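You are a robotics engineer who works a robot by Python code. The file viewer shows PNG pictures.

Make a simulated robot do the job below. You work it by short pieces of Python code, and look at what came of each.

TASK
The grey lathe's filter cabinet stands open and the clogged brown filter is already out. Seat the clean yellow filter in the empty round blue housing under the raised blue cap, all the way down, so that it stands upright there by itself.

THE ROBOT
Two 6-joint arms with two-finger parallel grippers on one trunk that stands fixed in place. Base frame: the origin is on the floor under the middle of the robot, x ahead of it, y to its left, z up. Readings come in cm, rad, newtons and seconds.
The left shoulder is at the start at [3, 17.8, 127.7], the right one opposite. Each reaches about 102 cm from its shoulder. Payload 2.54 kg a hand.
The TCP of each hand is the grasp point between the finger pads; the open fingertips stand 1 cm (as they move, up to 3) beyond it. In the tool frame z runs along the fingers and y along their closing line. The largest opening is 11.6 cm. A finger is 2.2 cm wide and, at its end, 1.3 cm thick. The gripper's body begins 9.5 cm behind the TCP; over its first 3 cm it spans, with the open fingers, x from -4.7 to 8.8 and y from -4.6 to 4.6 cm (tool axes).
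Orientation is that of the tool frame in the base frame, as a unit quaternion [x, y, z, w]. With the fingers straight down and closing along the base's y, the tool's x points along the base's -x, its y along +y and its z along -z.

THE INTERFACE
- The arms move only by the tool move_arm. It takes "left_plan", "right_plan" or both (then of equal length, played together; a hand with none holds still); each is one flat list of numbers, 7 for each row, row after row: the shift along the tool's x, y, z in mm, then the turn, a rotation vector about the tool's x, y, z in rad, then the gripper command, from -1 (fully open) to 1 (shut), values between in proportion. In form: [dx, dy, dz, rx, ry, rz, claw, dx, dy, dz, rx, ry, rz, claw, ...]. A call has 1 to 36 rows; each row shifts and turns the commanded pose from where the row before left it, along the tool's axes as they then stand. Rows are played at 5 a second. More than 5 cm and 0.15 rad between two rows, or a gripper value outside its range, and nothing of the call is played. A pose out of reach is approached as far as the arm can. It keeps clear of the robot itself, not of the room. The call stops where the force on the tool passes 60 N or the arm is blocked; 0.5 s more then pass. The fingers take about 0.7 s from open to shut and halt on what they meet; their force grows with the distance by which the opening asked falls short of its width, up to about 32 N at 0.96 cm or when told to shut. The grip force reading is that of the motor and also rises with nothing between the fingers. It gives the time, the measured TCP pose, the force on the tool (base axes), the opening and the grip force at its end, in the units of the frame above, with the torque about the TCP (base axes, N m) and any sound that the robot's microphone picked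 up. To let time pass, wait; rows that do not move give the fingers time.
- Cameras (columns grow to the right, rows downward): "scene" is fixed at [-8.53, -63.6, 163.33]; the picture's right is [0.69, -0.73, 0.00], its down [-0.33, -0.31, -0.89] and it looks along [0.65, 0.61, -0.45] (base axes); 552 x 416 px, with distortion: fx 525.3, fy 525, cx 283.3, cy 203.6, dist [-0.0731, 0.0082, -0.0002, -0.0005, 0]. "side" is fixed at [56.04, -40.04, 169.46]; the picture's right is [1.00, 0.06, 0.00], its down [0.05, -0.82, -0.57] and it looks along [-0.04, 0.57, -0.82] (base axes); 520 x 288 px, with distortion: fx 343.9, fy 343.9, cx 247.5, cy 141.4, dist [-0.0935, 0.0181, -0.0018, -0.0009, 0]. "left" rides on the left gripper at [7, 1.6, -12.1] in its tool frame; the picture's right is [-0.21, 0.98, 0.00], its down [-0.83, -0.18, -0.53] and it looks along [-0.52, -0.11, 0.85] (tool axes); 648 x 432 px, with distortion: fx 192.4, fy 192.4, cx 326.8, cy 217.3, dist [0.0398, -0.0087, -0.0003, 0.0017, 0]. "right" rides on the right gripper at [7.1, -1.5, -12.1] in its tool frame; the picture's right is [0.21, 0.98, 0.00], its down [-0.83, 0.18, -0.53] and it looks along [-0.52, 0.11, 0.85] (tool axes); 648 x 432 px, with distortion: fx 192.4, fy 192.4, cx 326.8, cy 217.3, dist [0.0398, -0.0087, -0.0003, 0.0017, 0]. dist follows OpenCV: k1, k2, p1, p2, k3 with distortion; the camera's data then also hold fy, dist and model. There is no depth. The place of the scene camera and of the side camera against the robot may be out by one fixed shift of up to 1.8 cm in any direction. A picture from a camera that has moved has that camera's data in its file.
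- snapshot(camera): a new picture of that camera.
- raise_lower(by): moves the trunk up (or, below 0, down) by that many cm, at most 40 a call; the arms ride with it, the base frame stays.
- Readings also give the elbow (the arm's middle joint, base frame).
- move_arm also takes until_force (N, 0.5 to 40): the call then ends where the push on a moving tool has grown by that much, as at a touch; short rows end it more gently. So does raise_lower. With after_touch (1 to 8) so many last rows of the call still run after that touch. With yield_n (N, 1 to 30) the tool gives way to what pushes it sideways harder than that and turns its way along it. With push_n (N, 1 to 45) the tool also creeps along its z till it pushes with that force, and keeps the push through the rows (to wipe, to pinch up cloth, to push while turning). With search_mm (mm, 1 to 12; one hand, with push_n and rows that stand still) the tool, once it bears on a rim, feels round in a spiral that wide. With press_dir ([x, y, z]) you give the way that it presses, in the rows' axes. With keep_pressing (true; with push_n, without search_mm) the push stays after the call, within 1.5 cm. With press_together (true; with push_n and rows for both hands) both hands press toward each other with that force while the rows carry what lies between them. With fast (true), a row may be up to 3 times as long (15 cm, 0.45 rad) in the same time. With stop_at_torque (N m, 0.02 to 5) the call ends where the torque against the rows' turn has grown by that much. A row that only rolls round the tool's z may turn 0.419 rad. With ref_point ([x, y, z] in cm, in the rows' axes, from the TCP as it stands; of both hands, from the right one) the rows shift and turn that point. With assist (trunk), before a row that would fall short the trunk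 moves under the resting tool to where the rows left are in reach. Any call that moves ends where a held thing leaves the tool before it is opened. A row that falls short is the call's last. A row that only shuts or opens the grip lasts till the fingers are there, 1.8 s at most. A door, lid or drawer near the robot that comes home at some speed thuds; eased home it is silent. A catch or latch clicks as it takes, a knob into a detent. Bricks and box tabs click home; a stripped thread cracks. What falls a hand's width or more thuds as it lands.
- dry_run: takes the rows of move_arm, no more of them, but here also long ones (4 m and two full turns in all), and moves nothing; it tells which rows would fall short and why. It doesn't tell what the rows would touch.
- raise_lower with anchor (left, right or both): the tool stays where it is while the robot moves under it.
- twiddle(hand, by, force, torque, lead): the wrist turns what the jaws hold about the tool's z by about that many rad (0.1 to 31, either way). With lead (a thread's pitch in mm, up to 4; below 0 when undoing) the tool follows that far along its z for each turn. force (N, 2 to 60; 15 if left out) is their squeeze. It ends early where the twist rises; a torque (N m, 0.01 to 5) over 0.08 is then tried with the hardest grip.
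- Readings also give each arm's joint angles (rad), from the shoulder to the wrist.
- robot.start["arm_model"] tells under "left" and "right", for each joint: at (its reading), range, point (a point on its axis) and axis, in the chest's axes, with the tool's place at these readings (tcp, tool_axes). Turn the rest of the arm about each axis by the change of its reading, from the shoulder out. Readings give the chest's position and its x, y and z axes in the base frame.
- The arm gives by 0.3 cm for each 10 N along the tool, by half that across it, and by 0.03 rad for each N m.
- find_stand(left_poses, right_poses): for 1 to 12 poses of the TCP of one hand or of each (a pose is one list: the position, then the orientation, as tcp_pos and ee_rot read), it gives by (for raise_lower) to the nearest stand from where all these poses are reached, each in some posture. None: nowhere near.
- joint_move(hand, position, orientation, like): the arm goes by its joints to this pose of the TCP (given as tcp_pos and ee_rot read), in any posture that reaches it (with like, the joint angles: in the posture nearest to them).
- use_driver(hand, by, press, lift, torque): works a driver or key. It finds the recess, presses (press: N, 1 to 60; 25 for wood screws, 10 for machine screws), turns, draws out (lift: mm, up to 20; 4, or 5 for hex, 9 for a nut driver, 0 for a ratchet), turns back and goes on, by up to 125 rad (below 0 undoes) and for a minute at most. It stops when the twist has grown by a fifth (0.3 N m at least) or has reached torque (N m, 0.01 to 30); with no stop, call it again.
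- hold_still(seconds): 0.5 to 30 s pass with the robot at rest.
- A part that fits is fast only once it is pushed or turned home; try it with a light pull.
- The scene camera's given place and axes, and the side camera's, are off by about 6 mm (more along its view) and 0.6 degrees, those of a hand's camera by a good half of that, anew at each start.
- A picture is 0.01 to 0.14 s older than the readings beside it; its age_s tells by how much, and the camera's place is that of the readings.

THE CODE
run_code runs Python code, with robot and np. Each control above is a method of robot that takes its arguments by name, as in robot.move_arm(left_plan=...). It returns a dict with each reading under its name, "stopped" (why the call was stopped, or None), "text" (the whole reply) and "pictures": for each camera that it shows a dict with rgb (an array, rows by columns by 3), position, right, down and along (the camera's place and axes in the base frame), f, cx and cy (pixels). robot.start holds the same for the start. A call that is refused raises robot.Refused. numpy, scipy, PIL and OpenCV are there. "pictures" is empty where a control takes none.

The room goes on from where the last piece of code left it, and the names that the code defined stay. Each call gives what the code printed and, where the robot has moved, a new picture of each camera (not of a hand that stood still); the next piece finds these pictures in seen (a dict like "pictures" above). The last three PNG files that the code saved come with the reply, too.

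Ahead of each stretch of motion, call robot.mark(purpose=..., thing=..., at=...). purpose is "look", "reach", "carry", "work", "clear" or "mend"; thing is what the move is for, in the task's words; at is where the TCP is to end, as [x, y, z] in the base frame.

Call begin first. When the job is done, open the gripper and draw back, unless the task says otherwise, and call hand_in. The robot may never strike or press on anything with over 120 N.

Request:
begin()

```text
The code runs in /workdir/runs/start0.
time_s: 0.0
left_tcp_pos: [50.15, 21.81, 125.6]
left_ee_rot: [0.0, 1.0, 0.001, 0.0]
left_ft_force: [0.3, 0.3, 0.0]
left_moment: [0.02, -0.03, 0.01]
left_width: 11.62
left_grasp_force: 0.1
left_joint angles: [0.086, 0.19, 0.0, 1.95, 0.0, 1.569, -0.087]
left_elbow: [9.83, 18.4, 162.57]
right_tcp_pos: [48.83, -16.99, 128.09]
right_ee_rot: [0.001, 1.0, 0.0, 0.0]
right_ft_force: [0.2, 0.8, 0.2]
right_moment: [0.01, -0.01, 0.01]
right_width: 11.59
right_grasp_force: 0.0
right_joint angles: [-0.017, 0.124, 0.0, 1.88, 0.0, 1.569, 0.017]
right_elbow: [7.25, -17.54, 162.97]
trunk travel left (down, up): [-32.5, 21.5]
chest position: [0.34, -0.0, 127.54]
chest axes: [[1.0, -0.0002, -0.0025], [0.0002, 1.0, -0.0001], [0.0025, 0.0001, 1.0]]
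at 0 s; pictures: scene, right, left, side
```

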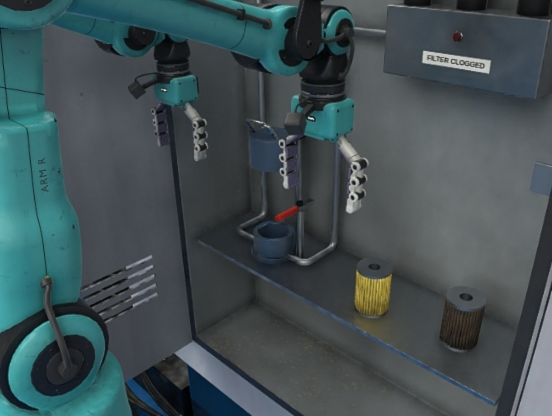

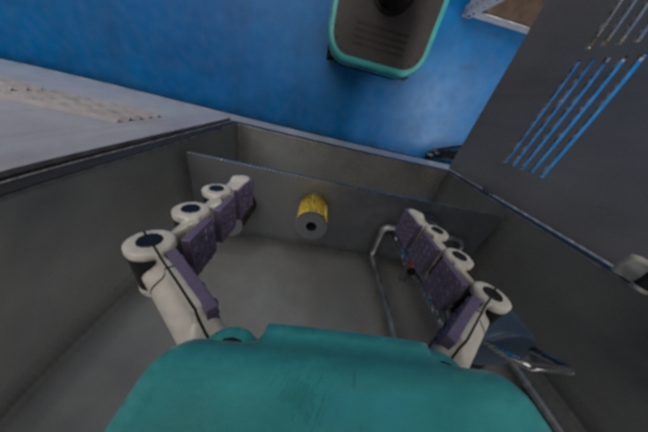

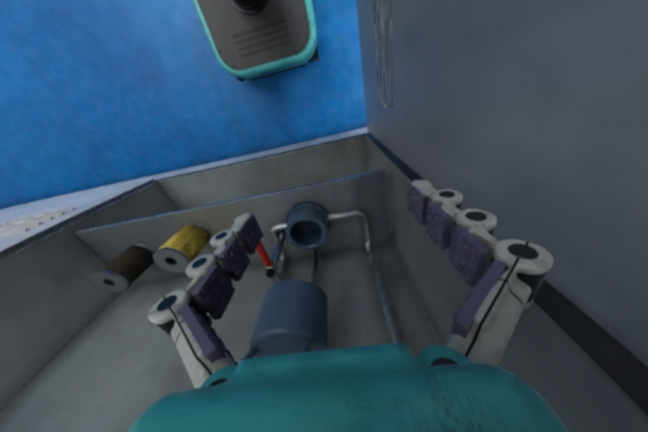

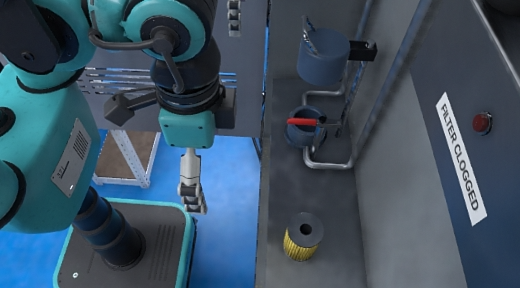

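```python
from PIL import Image
import cv2, json
print(robot.start.keys())
P=robot.start['pictures']
for k,v in P.items():
    print(k,{a:(b if a!='rgb' else b.shape) for a,b in v.items()})
def save(name,rgb,box=None,s=3):
    im=Image.fromarray(np.asarray(rgb).astype(np.uint8))
    if box: im=im.crop(box)
    im=im.resize((int(im.width*s),int(im.height*s)),Image.LANCZOS); im.save(name)
save('a.png',P['scene']['rgb'],None,2.5)
save('b.png',P['side']['rgb'],None,2.7)
save('c.png',P['left']['rgb'],None,2.2)
print(robot.start['arm_model'])
```

```text
dict_keys(['stopped', 'text', 'time_s', 'left_tcp_pos', 'left_ee_rot', 'left_ft_force', 'left_moment', 'left_width', 'left_grasp_force', 'left_joint angles', 'left_elbow', 'right_tcp_pos', 'right_ee_rot', 'right_ft_force', 'right_moment', 'right_width', 'right_grasp_force', 'right_joint angles', 'right_elbow', 'trunk travel left (down, up)', 'chest position', 'chest axes', 'pictures', 'arm_model'])
scene {'position': array([ -8.53, -63.6 , 163.33]), 'right': array([ 0.6852, -0.7284,  0.    ]), 'down': array([-0.3288, -0.3093, -0.8923]), 'along': array([ 0.65  ,  0.6114, -0.4514]), 'f': 525.3, 'cx': 283.3, 'cy': 203.6, 'fy': 525.0, 'dist': array([-0.0731,  0.0082, -0.0002, -0.0005,  0.    ]), 'model': 'radial', 'age_s': 0.032, 'rgb': (416, 552, 3)}
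right {'position': array([ 41.8 , -18.46, 140.09]), 'right': array([-2.151e-01,  9.766e-01, -1.000e-04]), 'down': array([0.8265, 0.1821, 0.5328]), 'along': array([ 0.5203,  0.1145, -0.8462]), 'f': 192.4, 'cx': 326.8, 'cy': 217.3, 'fy': 192.4, 'dist': array([ 0.0398, -0.0087, -0.0003,  0.0017,  0.    ]), 'model': 'radial', 'age_s': 0.027, 'rgb': (432, 648, 3)}
left {'position': array([ 43.14,  23.54, 137.71]), 'right': array([2.146e-01, 9.767e-01, 5.000e-04]), 'down': array([ 0.8252, -0.1816,  0.5348]), 'along': array([ 0.5225, -0.1143, -0.845 ]), 'f': 192.4, 'cx': 326.8, 'cy': 217.3, 'fy': 192.4, 'dist': array([ 0.0398, -0.0087, -0.0003,  0.0017,  0.    ]), 'model': 'radial', 'age_s': 0.032, 'rgb': (432, 648, 3)}
side {'position': array([ 56.04, -40.04, 169.46]), 'right': array([0.9979, 0.0643, 0.    ]), 'down': array([ 0.0528, -0.8199, -0.5701]), 'along': array([-0.0367,  0.5689, -0.8216]), 'f': 343.9, 'cx': 247.5, 'cy': 141.4, 'fy': 343.9, 'dist': array([-0.0935,  0.0181, -0.0018, -0.0009,  0.    ]), 'model': 'radial', 'age_s': 0.045, 'rgb': (288, 520, 3)}
{'left': {'at': [0.08639, 0.19076, 0.0, 1.94988, 0.00017, 1.56923, -0.08657], 'range': [[-2.25147, 2.25147], [-0.90757, 1.46608], [0.0, 0.0], [0.48869, 2.9147], [-2.86234, 2.86234], [-2.00713, 2.00713], [-3.00197, 3.00197]], 'point': [[2.73, 17.8, -16.23], [2.69, 17.8, 0.14], [4.66, 17.97, 10.56], [9.28, 18.37, 34.88], [39.52, 20.99, 22.87], [49.48, 21.85, 22.9], [49.51, 21.85, 16.4]], 'axis': [[-0.0025, -0.0001, 1.0], [0.0, 0.0, 0.0], [0.0, 0.0, 0.0], [0.0, 0.0, 0.0], [-0.9963, -0.0863, -0.0024], [-0.0863, 0.9963, -0.0002], [-0.004, -0.0002, 1.0]], 'slides': [False, False, False, False, False, False, False], 'tcp': [49.58, 21.86, -1.6], 'tool_axes': [[-1.0, 0.0002, -0.004], [0.0002, 1.0, 0.0002], [0.004, 0.0002, -1.0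]]}, 'right': {'at': [-0.0171, 0.12409, 0.0, 1.88007, 0.0, 1.56905, 0.01728], 'range': [[-2.25147, 2.25147], [-0.90757, 1.46608], [0.0, 0.0], [0.48869, 2.9147], [-2.86234, 2.86234], [-2.00713, 2.00713], [-3.00197, 3.00197]], 'point': [[2.73, -17.83, -16.24], [2.69, -17.83, 0.14], [3.97, -17.81, 10.67], [6.97, -17.76, 35.23], [38.09, -17.22, 25.38], [48.08, -17.05, 25.4], [48.11, -17.05, 18.9]], 'axis': [[0.0025, 0.0001, -1.0], [0.0, 0.0, 0.0], [0.0, 0.0, 0.0], [0.0, 0.0, 0.0], [0.9999, 0.0172, 0.0024], [-0.0172, 0.9999, 0.0], [0.0042, 0.0001, -1.0]], 'slides': [False, False, False, False, False, False, False], 'tcp': [48.19, -17.05, 0.9], 'tool_axes': [[-1.0, 0.0001, -0.0042], [0.0001, 1.0, 0.0001], [0.0042, 0.0001, -1.0]]}}
at 0 s; pictures: a.png, b.png, c.png
```

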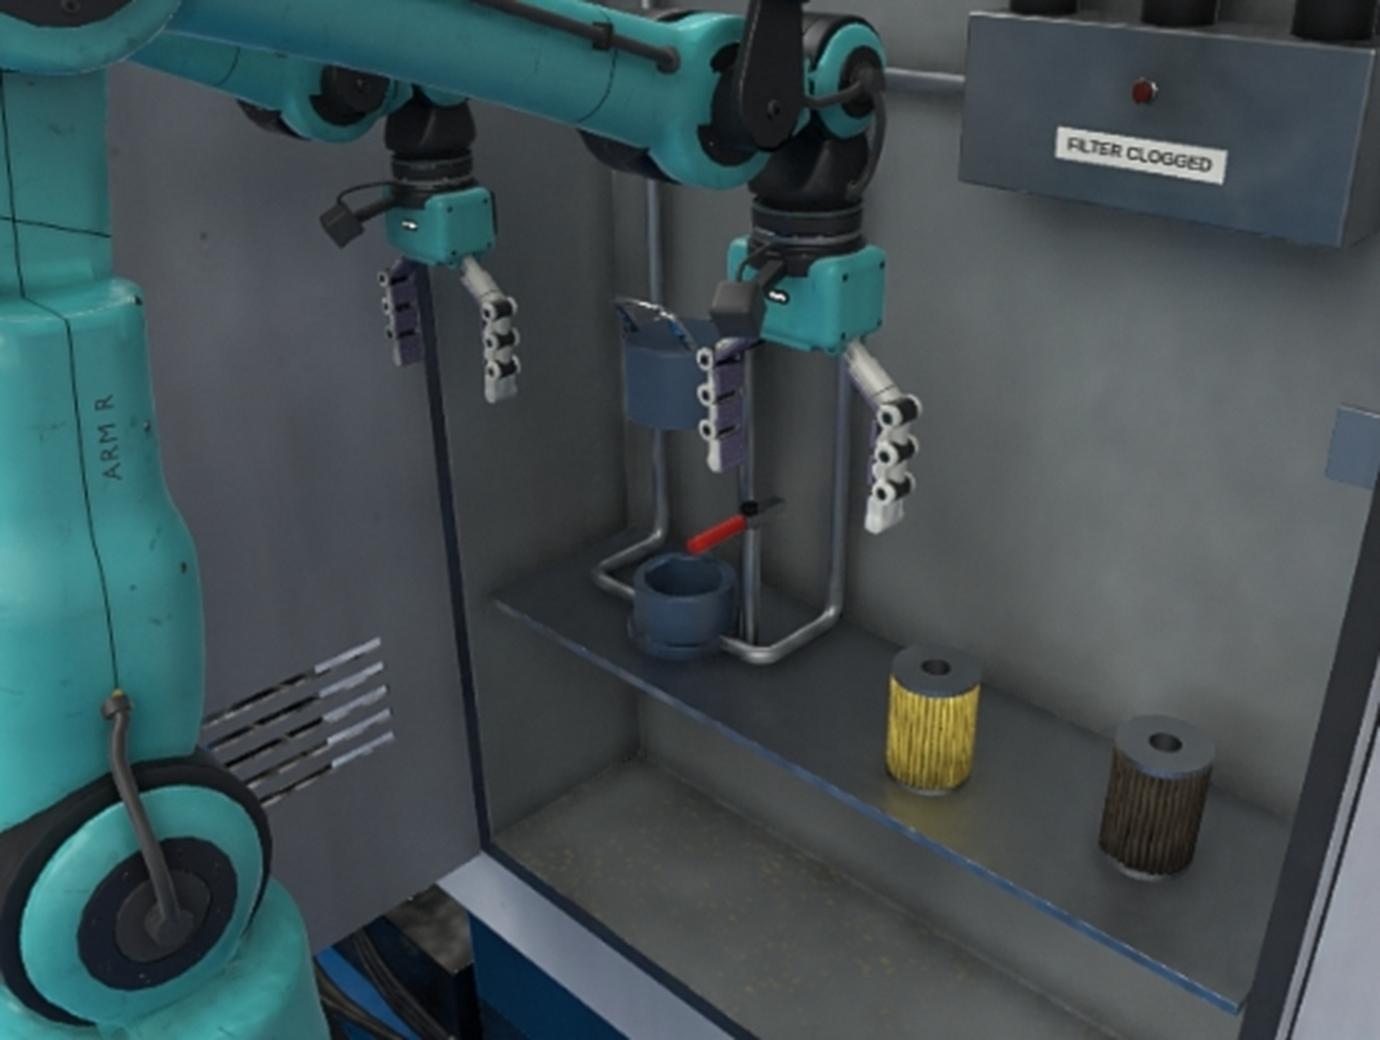

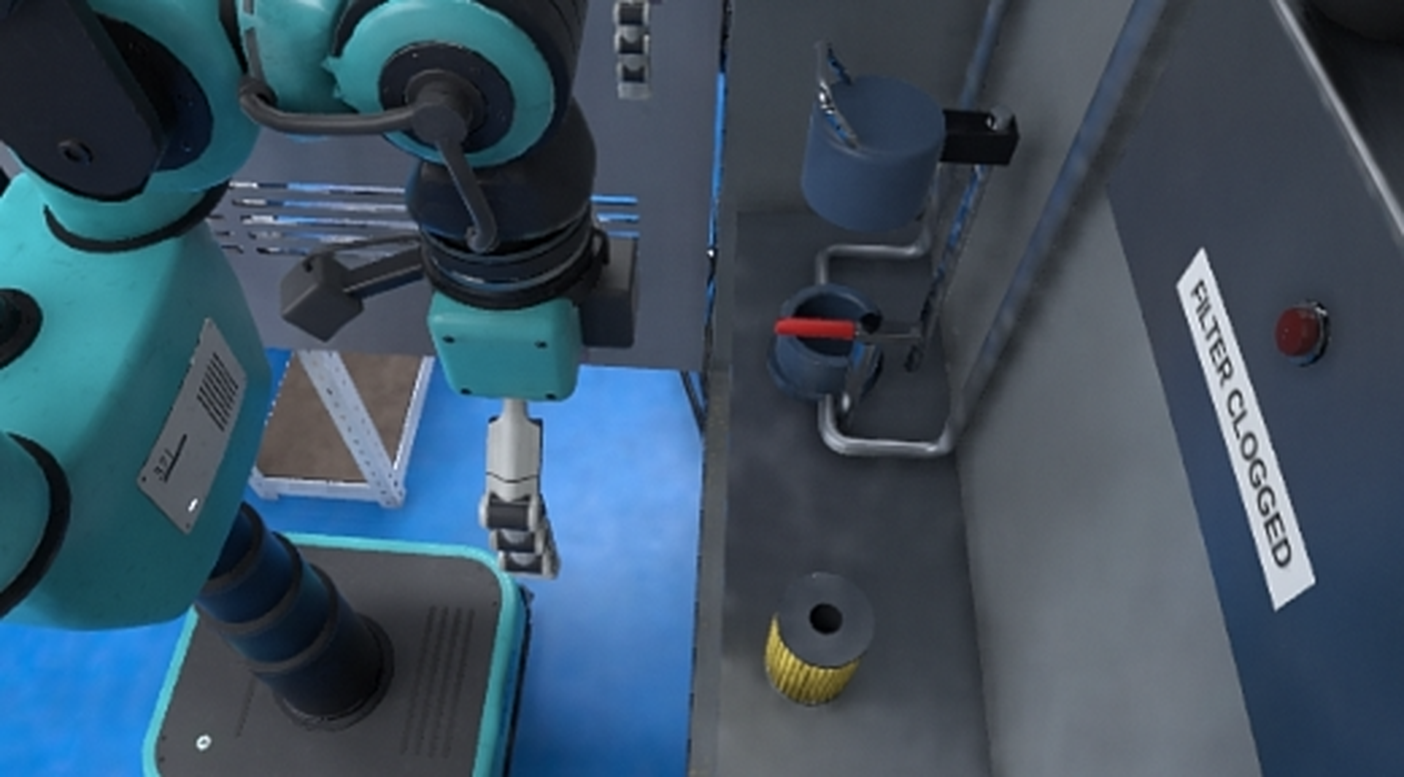

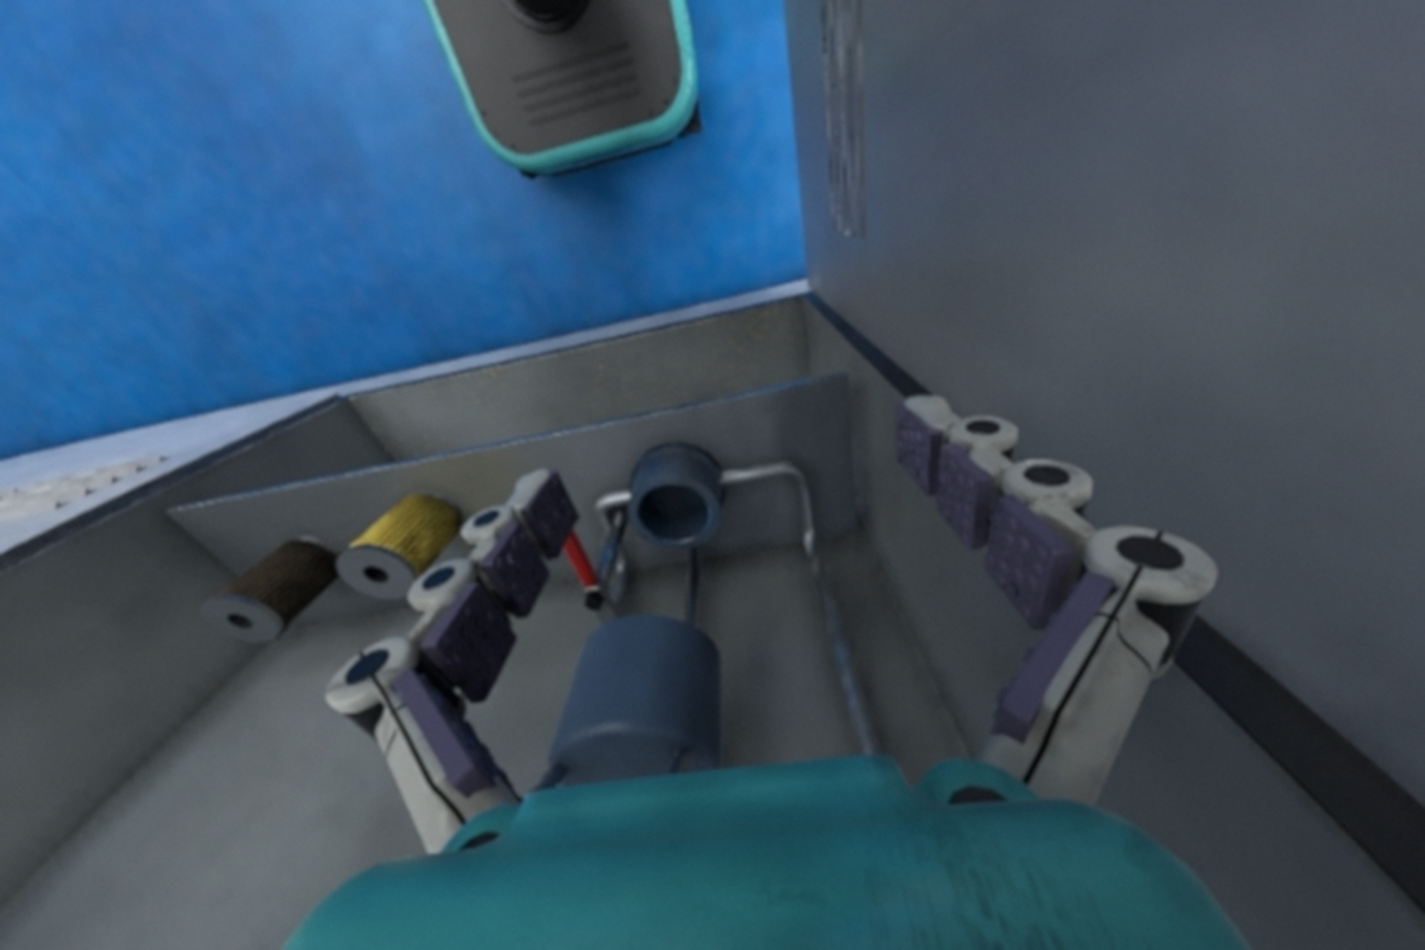

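```python
S0={k:robot.snapshot(camera=k)['pictures'][k] for k in ['scene','side','left','right']}
def avg(cam,n=6):
    ps=[robot.snapshot(camera=cam)['pictures'][cam] for i in range(n)]
    p=dict(ps[-1]); p['rgb']=np.mean([q['rgb'].astype(float) for q in ps],0); return p
S0={k:avg(k) for k in ['scene','side','left','right']}
def zoom(name,p,box,s,gam=0.7,grid=10):
    from PIL import ImageDraw
    a=np.clip(np.asarray(p['rgb'],float)/255,0,1)**gam*255
    im=Image.fromarray(a.astype(np.uint8)).crop(box)
    im=im.resize((int(im.width*s),int(im.height*s)),Image.BICUBIC)
    d=ImageDraw.Draw(im)
    for u in range((box[0]//grid+1)*grid,box[2],grid):
        x=(u+.5-box[0])*s; d.line([(x,0),(x,8)],fill='yellow'); d.text((x-8,9),str(u),fill='yellow')
    for v in range((box[1]//grid+1)*grid,box[3],grid):
        y=(v+.5-box[1])*s; d.line([(0,y),(8,y)],fill='yellow'); d.text((10,y-5),str(v),fill='yellow')
    im.save(name); return im
zoom('a.png',S0['scene'],(225,105,345,280),7)
zoom('b.png',S0['side'],(265,5,395,185),7)
zoom('c.png',S0['left'],(235,180,385,360),7)
```

```text
at 0 s; pictures: a.png, b.png, c.png
```

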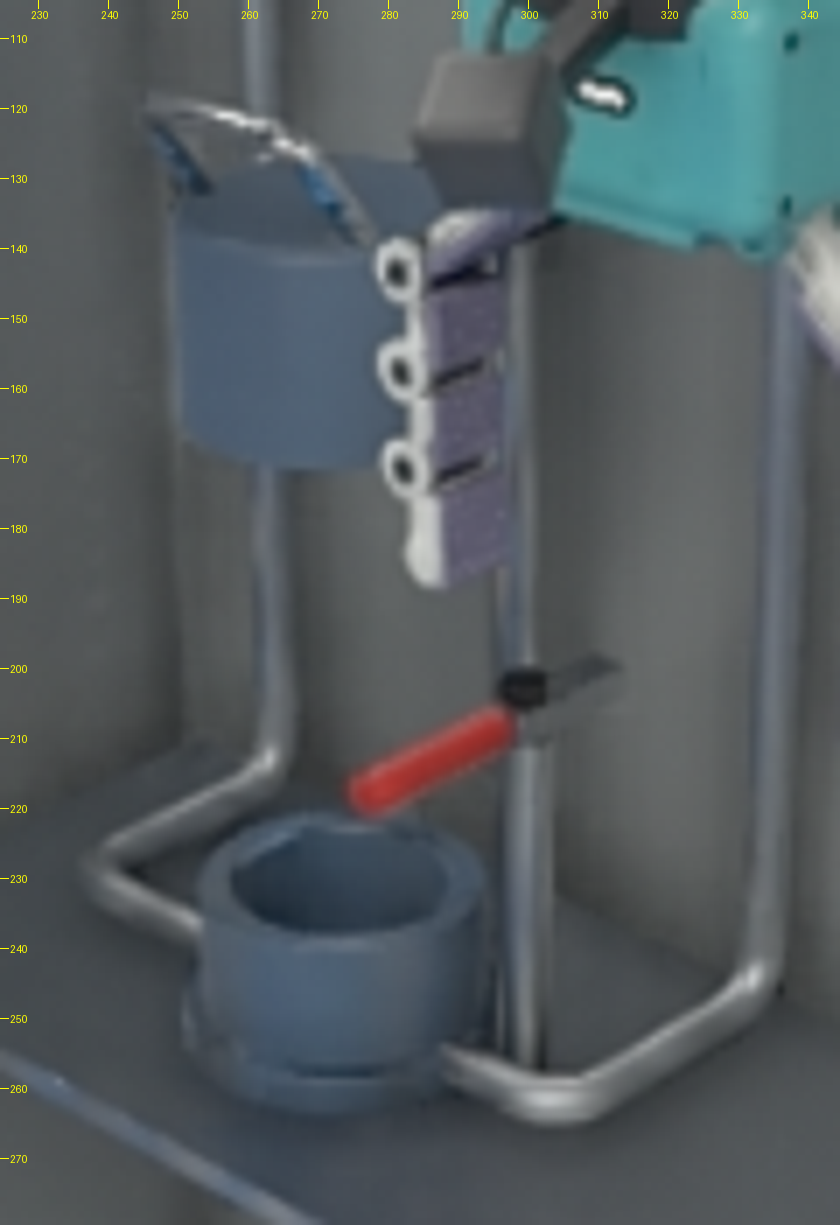

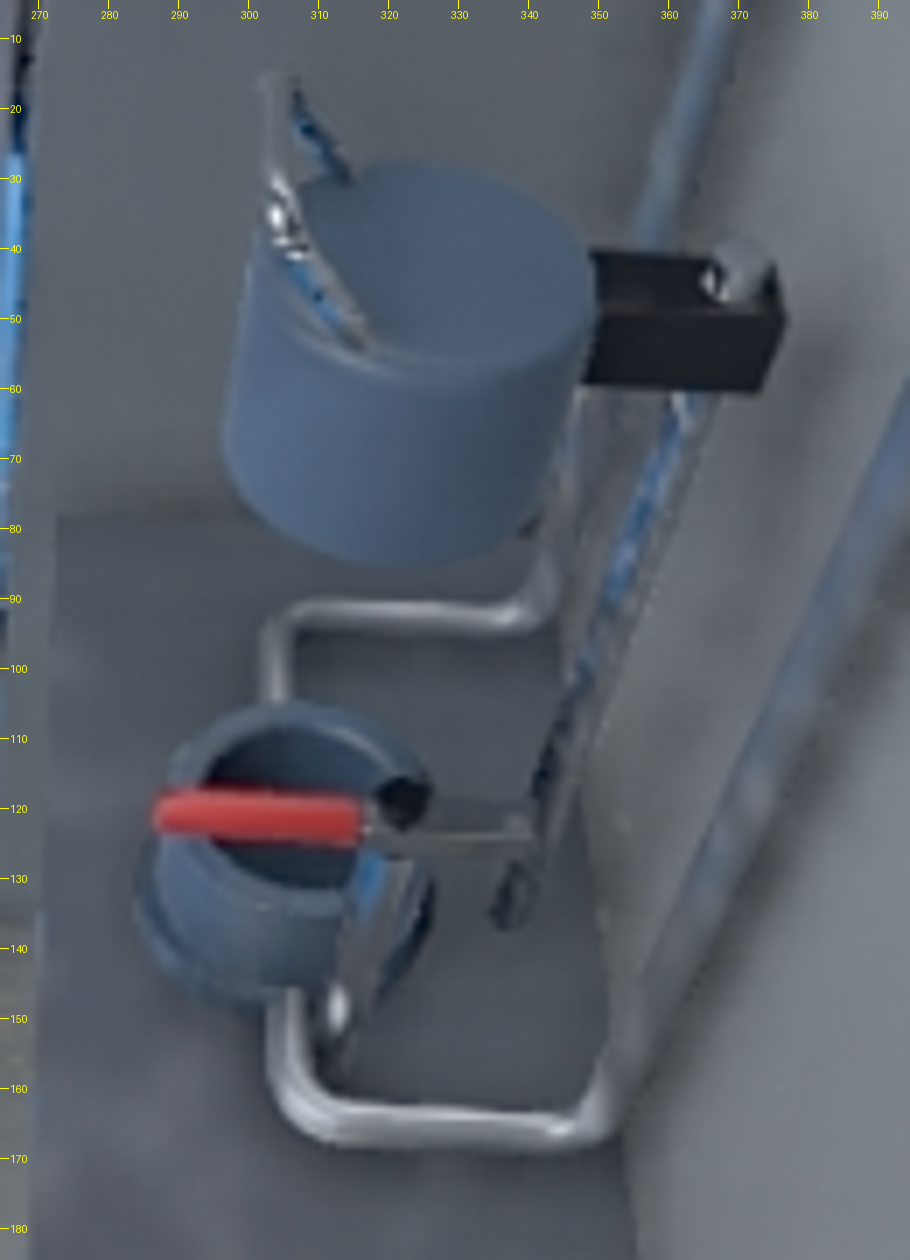

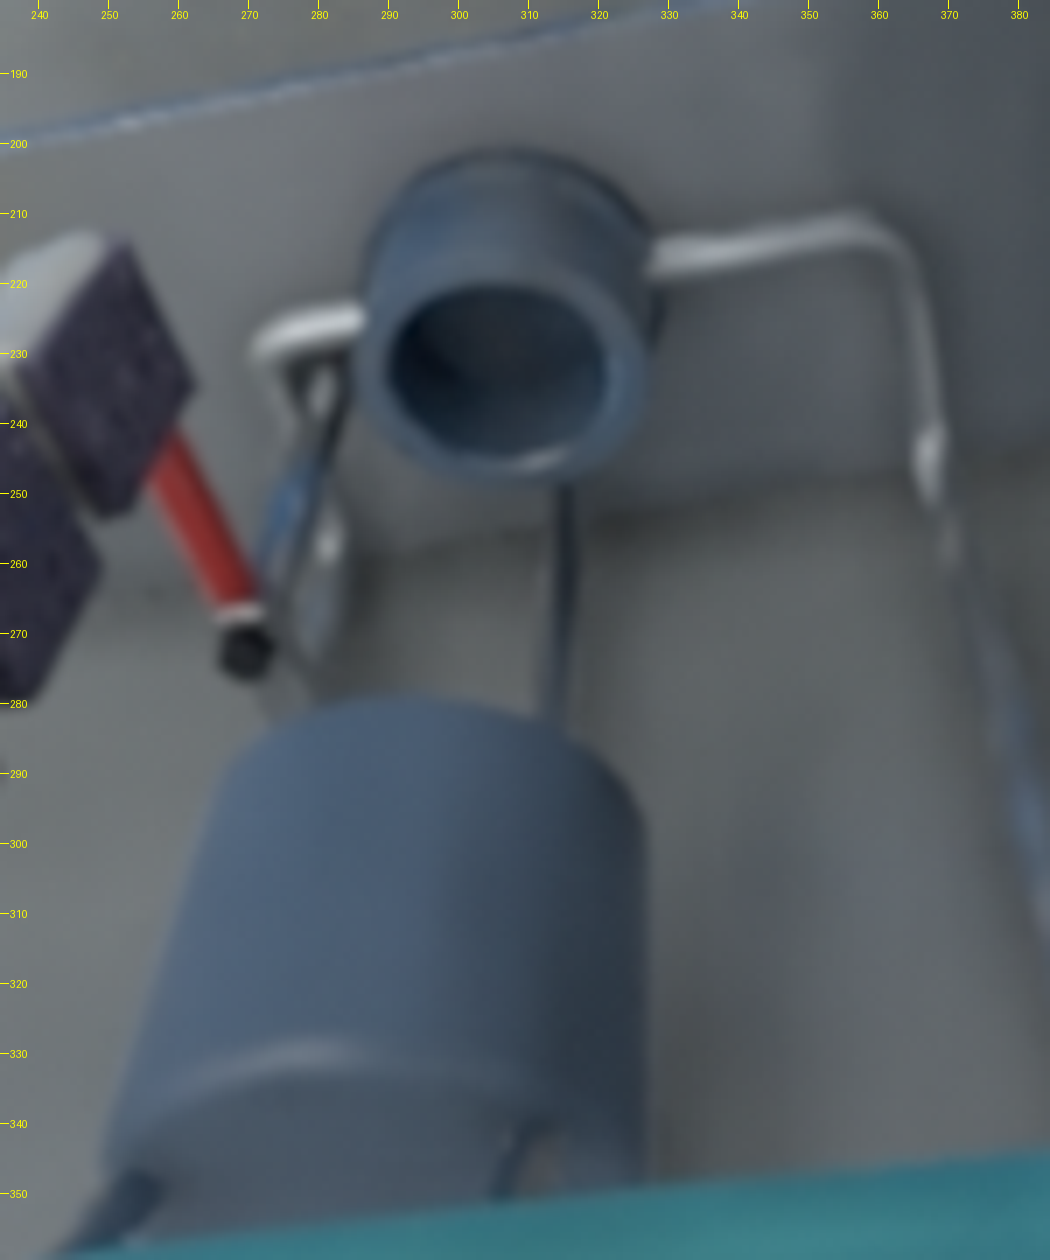

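```python
a=zoom('t1.png',S0['scene'],(345,245,405,330),9)
b=zoom('t2.png',S0['side'],(272,200,335,272),9)
im=Image.new('RGB',(a.width+b.width,max(a.height,b.height)));im.paste(a,(0,0));im.paste(b,(a.width,0));im.save('a.png')
a=zoom('t1.png',S0['left'],(85,210,220,300),7)
b=zoom('t2.png',S0['right'],(285,180,340,250),9)
im=Image.new('RGB',(a.width+b.width,max(a.height,b.height)));im.paste(a,(0,0));im.paste(b,(a.width,0));im.save('b.png')
import os
os.remove('t1.png');os.remove('t2.png')
zoom('c.png',S0['right'],(160,100,600,400),3,grid=20)
```

```text
at 0 s; pictures: a.png, b.png, c.png
```

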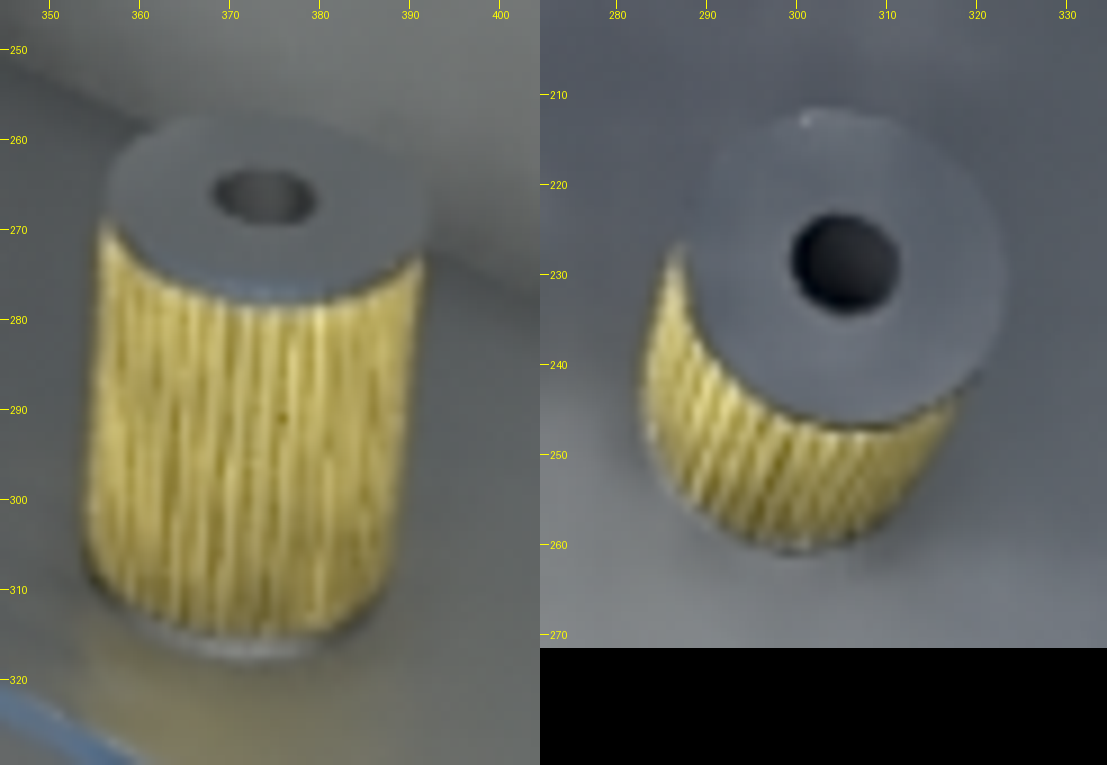

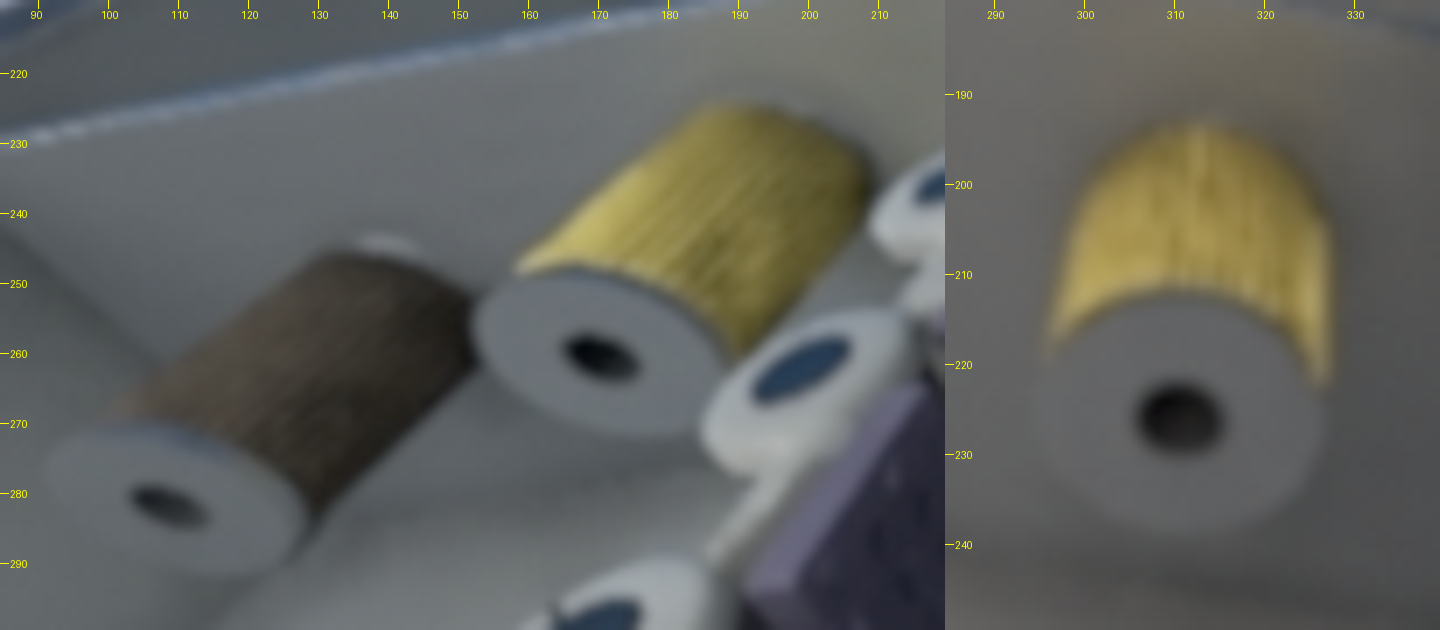

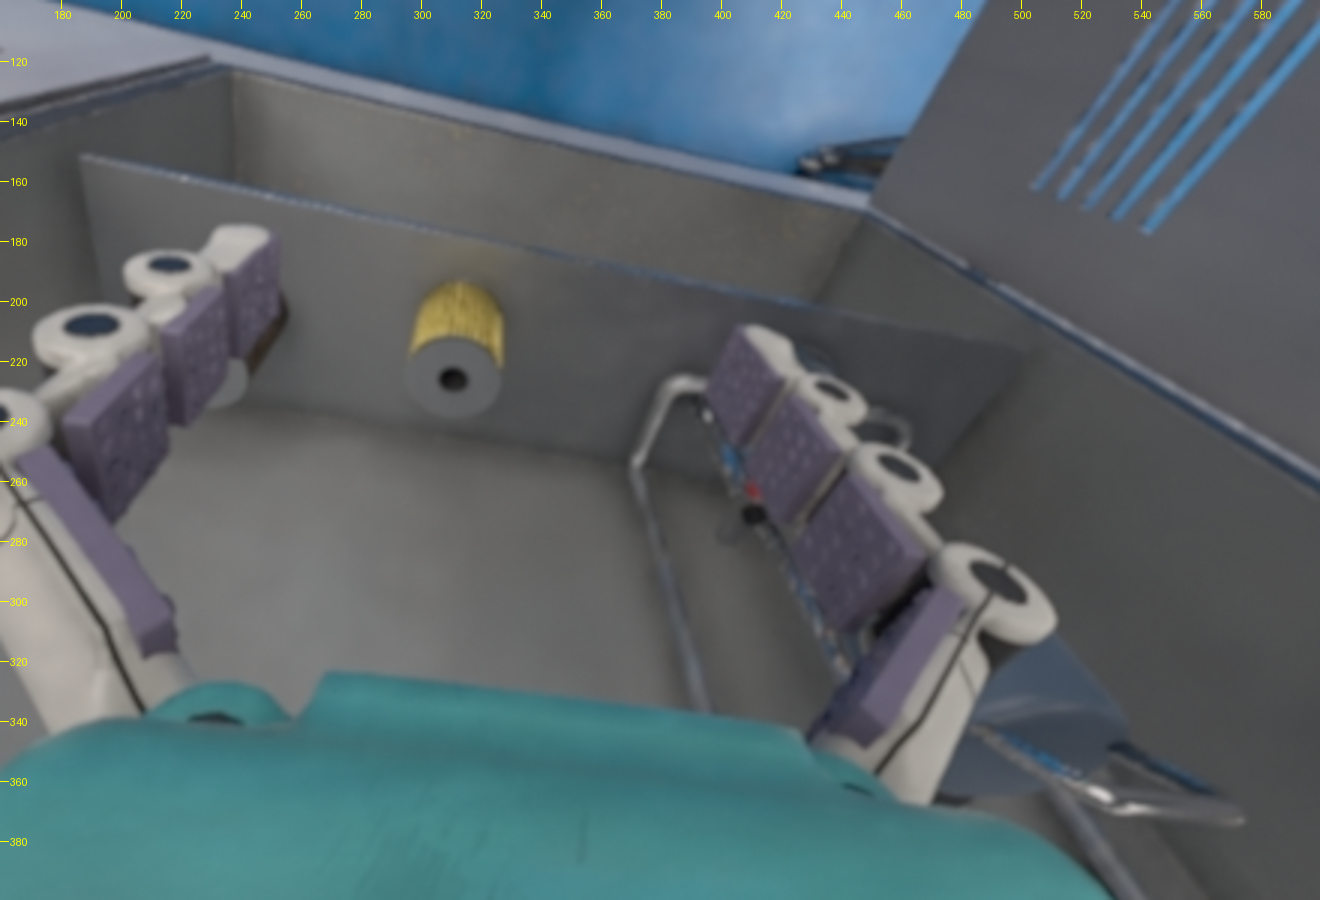

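```python
np.set_printoptions(precision=3,suppress=True,linewidth=150)
from scipy.spatial.transform import Rotation as R
from scipy.optimize import least_squares
def Kof(p): return np.array([[p['f'],0,p['cx']],[0,p.get('fy',p['f']),p['cy']],[0,0,1.]])
def Rof(p): return np.array([p['right'],p['down'],p['along']],float)
def ray(p,uv):
    x=cv2.undistortPointsIter(np.array([[uv]],float),Kof(p),np.array(p['dist'],float),None,None,(3,100,1e-9))[0,0]
    d=Rof(p).T@np.array([x[0],x[1],1.]); return np.array(p['position'],float),d/np.linalg.norm(d)
def proj(p,X):
    X=np.atleast_2d(X).astype(float); c=(X-p['position'])@Rof(p).T
    x=c[:,0]/c[:,2];y=c[:,1]/c[:,2];k1,k2,p1,p2,k3=p['dist'];r2=x*x+y*y;g=1+k1*r2+k2*r2*r2+k3*r2**3
    xd=x*g+2*p1*x*y+p2*(r2+2*x*x);yd=y*g+p1*(r2+2*y*y)+2*p2*x*y
    return np.stack([p['f']*xd+p['cx'],p.get('fy',p['f'])*yd+p['cy']],1)
def tri(obs,S=None):
    S=S or S0
    A=np.zeros((3,3));b=np.zeros(3)
    for k,uv in obs.items():
        o,d=ray(S[k],uv);M=np.eye(3)-np.outer(d,d);A+=M;b+=M@o
    X=np.linalg.solve(A,b)
    return X,{k:np.round(proj(S[k],X)[0]-uv,1).tolist() for k,uv in obs.items()}
def onplane(p,uv,ax,val):
    o,d=ray(p,uv);return o+d*(val-o[ax])/d[ax]
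pts={'ytop':{'scene':(373.9,266.4),'side':(305.4,228.8),'left':(170.4,260.6),'right':(310.5,226.0)},
'btop':{'scene':(465.5,296.5),'left':(108.5,281.8)},
'htop':{'scene':(273,229.7),'side':(306.5,120),'left':(305.7,233.2)},
'knob':{'scene':(299.2,202.2),'side':(321.8,118.8),'left':(269.5,272.7),'right':(410.5,271)},
'redtip':{'scene':(276,218),'side':(287,120)},
'elbowR':{'scene':(304,262.5),'side':(307.5,163.5),'left':(272,228.5),'right':(385,227)},
'elbowRb':{'scene':(333.5,244),'side':(350,165),'right':(371.5,255)},
'elbowL':{'scene':(238,228.5),'side':(304.5,93.5),'left':(361,213.5)},
'elbowLb':{'scene':(263.5,213),'side':(340.5,92),'left':(367,247)},
'shelfL':{'scene':(196.5,239),'side':(272.5,78),'left':(385,170),'right':(501,217)},
'shelfR':{'scene':(495.5,401.5),'left':(76,232),'right':(186,151.5)},
'captop':{'scene':(271,134.5),'side':(325,42.5)},
}
for k,o in pts.items(): print(k,*tri(o))
print(tri({k:pts['ytop'][k] for k in ['left','right']}))
print(tri({k:pts['knob'][k] for k in ['left','right']}))
```

```text
ytop [ 65.924 -16.793 106.205] {'scene': [-4.4, -1.6], 'side': [1.7, 4.5], 'left': [-0.5, -1.1], 'right': [-0.2, 1.5]}
btop [ 69.379 -35.44  106.002] {'scene': [-0.2, 0.2], 'left': [-0.1, 0.3]}
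htop [ 67.899  12.904 102.351] {'scene': [-3.9, -2.3], 'side': [2.6, 3.1], 'left': [-1.2, -0.8]}
knob [ 69.43    6.062 111.234] {'scene': [-3.9, -1.7], 'side': [1.6, 4.4], 'left': [-0.7, -1.1], 'right': [0.6, 2.1]}
redtip [ 61.879   5.764 110.604] {'scene': [-3.4, -2.9], 'side': [1.1, 4.3]}
elbowR [68.278  3.435 97.09 ] {'scene': [-4.2, -2.0], 'side': [1.4, 3.5], 'left': [-0.5, -0.9], 'right': [-0.6, 1.2]}
elbowRb [78.412  3.041 97.667] {'scene': [-4.6, -1.6], 'side': [0.8, 4.3], 'right': [-0.5, 1.2]}
elbowL [68.496 26.215 97.432] {'scene': [-4.0, -2.7], 'side': [2.3, 3.1], 'left': [-1.2, -0.7]}
elbowLb [78.395 26.56  98.3  ] {'scene': [-3.0, -3.6], 'side': [1.9, 3.5], 'left': [-0.8, -1.7]}
shelfL [59.444 32.731 95.77 ] {'scene': [-5.8, -3.5], 'side': [2.2, 4.5], 'left': [-1.9, -0.8], 'right': [0.1, 1.4]}
shelfR [ 59.484 -47.149  95.649] {'scene': [-2.8, 1.3], 'left': [0.6, -0.1], 'right': [-2.4, 1.4]}
captop [ 67.662  12.545 126.336] {'scene': [-2.9, -3.4], 'side': [0.9, 5.0]}
(array([ 65.946, -16.794, 106.126]), {'left': [-0.2, -1.3], 'right': [-0.2, 1.3]})
(array([ 69.543,   6.067, 110.987]), {'left': [-0.2, -1.6], 'right': [-0.0, 1.5]})
at 0 s; pictures: none, as the robot has not moved
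```

```python
cams=['scene','side','left','right']
def adj(p,d):
    q=dict(p);Rm=R.from_rotvec(d[3:]).as_matrix()
    q['position']=np.array(p['position'])+d[:3]
    for k in['right','down','along']: q[k]=Rm@np.array(p[k])
    return q
names=list(pts)
X0=np.array([tri(pts[k])[0] for k in names])
sig={'ytop':.3,'knob':.5,'htop':.6,'btop':.7}
def res(v):
    D=v[:24].reshape(4,6);sh=v[24:27];X=v[27:].reshape(-1,3);r=[sh/0.9]
    C={}
    for i,c in enumerate(cams):
        d=D[i].copy()
        if i<2: r+= [d[:3]/0.5,d[3:]/0.008]; d[:3]=d[:3]+sh
        else: r+=[d[:3]/0.25,d[3:]/0.005]
        C[c]=adj(S0[c],d)
    for n,x in zip(names,X):
        for c,uv in pts[n].items(): r.append((proj(C[c],x)[0]-uv)/sig.get(n,1.2))
    return np.concatenate(r)
o=least_squares(res,np.r_[np.zeros(27),X0.ravel()])
D=o.x[:24].reshape(4,6).copy();D[:2,:3]+=o.x[24:27];print(D,o.cost)
CD=dict(zip(cams,D))
S1={c:adj(S0[c],CD[c]) for c in cams}
for k in names: print(k,*tri(pts[k],S1))
from PIL import ImageDraw
def circ(c,r,n=60):
    t=np.linspace(0,2*np.pi,n);return np.c_[c[0]+r*np.cos(t),c[1]+r*np.sin(t),np.full(n,c[2])]
def over(p,box,s,curves,gam=0.7):
    im=zoom('/tmp/t.png',p,box,s,gam);d=ImageDraw.Draw(im)
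    for cv in curves:
        uv=(proj(p,cv)+.5-box[:2])*s
        for q in uv: d.ellipse([q[0]-1,q[1]-1,q[0]+1,q[1]+1],fill='lime')
    return im
def cat(ims,name):
    im=Image.new('RGB',(sum(i.width for i in ims),max(i.height for i in ims)));x=0
    for i in ims: im.paste(i,(x,0));x+=i.width
    im.save(name)
Y=tri(pts['ytop'],S1)[0];H=tri(pts['htop'],S1)[0]
zs=95.7
cv=[circ(Y,3.6),circ([Y[0],Y[1],zs],3.6)]
cat([over(S1['scene'],(345,245,405,330),7,cv),over(S1['side'],(272,200,335,272),7,cv),over(S1['right'],(285,180,340,250),7,cv),over(S1['left'],(145,210,220,290),6,cv)],'a.png')
cv=[circ(H,3.9),circ(H,5.0),circ([H[0],H[1],zs],5.6),circ([H[0],H[1],118],5),circ([H[0],H[1],126],5)]
cat([over(S1['scene'],(240,115,310,275),7,cv),over(S1['side'],(275,15,360,160),7,cv),over(S1['left'],(260,190,340,345),7,cv)],'b.png')
```

```text
[[-0.134 -0.115 -0.143  0.009  0.002  0.004]
 [ 0.103 -0.44  -0.487 -0.003 -0.004 -0.005]
 [-0.067 -0.029 -0.176  0.     0.003  0.001]
 [ 0.068  0.048  0.197  0.    -0.004 -0.001]] 7.760348429035109
ytop [ 66.039 -16.755 106.04 ] {'scene': [0.0, -0.1], 'side': [0.0, 0.0], 'left': [0.0, -0.1], 'right': [0.0, -0.0]}
btop [ 68.949 -34.727 106.072] {'scene': [-0.0, 0.1], 'left': [-0.0, 0.1]}
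htop [ 67.97   13.037 102.043] {'scene': [0.0, 0.3], 'side': [0.4, -0.5], 'left': [-0.3, -0.2]}
knob [ 69.563   6.168 111.073] {'scene': [0.1, 0.2], 'side': [-0.2, 0.2], 'left': [0.1, 0.2], 'right': [0.3, 0.2]}
redtip [ 62.202   6.27  109.988] {'scene': [0.0, -0.0], 'side': [-0.0, -0.0]}
elbowR [68.413  3.552 96.896] {'scene': [0.1, -0.1], 'side': [-0.4, -0.5], 'left': [0.3, 0.2], 'right': [-0.6, -0.1]}
elbowRb [78.87   3.366 97.282] {'scene': [-0.3, 0.1], 'side': [-0.0, -0.0], 'right': [-0.2, 0.2]}
elbowL [68.616 26.459 97.043] {'scene': [-0.1, 0.1], 'side': [0.2, -0.2], 'left': [-0.2, -0.1]}
elbowLb [78.577 26.82  97.894] {'scene': [0.9, -0.8], 'side': [-0.2, 0.1], 'left': [0.2, -1.0]}
shelfL [59.617 33.072 95.444] {'scene': [-1.7, -0.9], 'side': [0.4, 1.0], 'left': [-0.4, 0.4], 'right': [-0.4, 0.0]}
shelfR [ 59.282 -46.628  95.856] {'scene': [-0.5, 0.3], 'left': [0.1, 0.3], 'right': [-0.3, -0.0]}
captop [ 68.124  13.281 125.731] {'scene': [-0.1, -0.2], 'side': [0.0, 0.2]}
at 0 s; pictures: a.png, t.png, b.png
```

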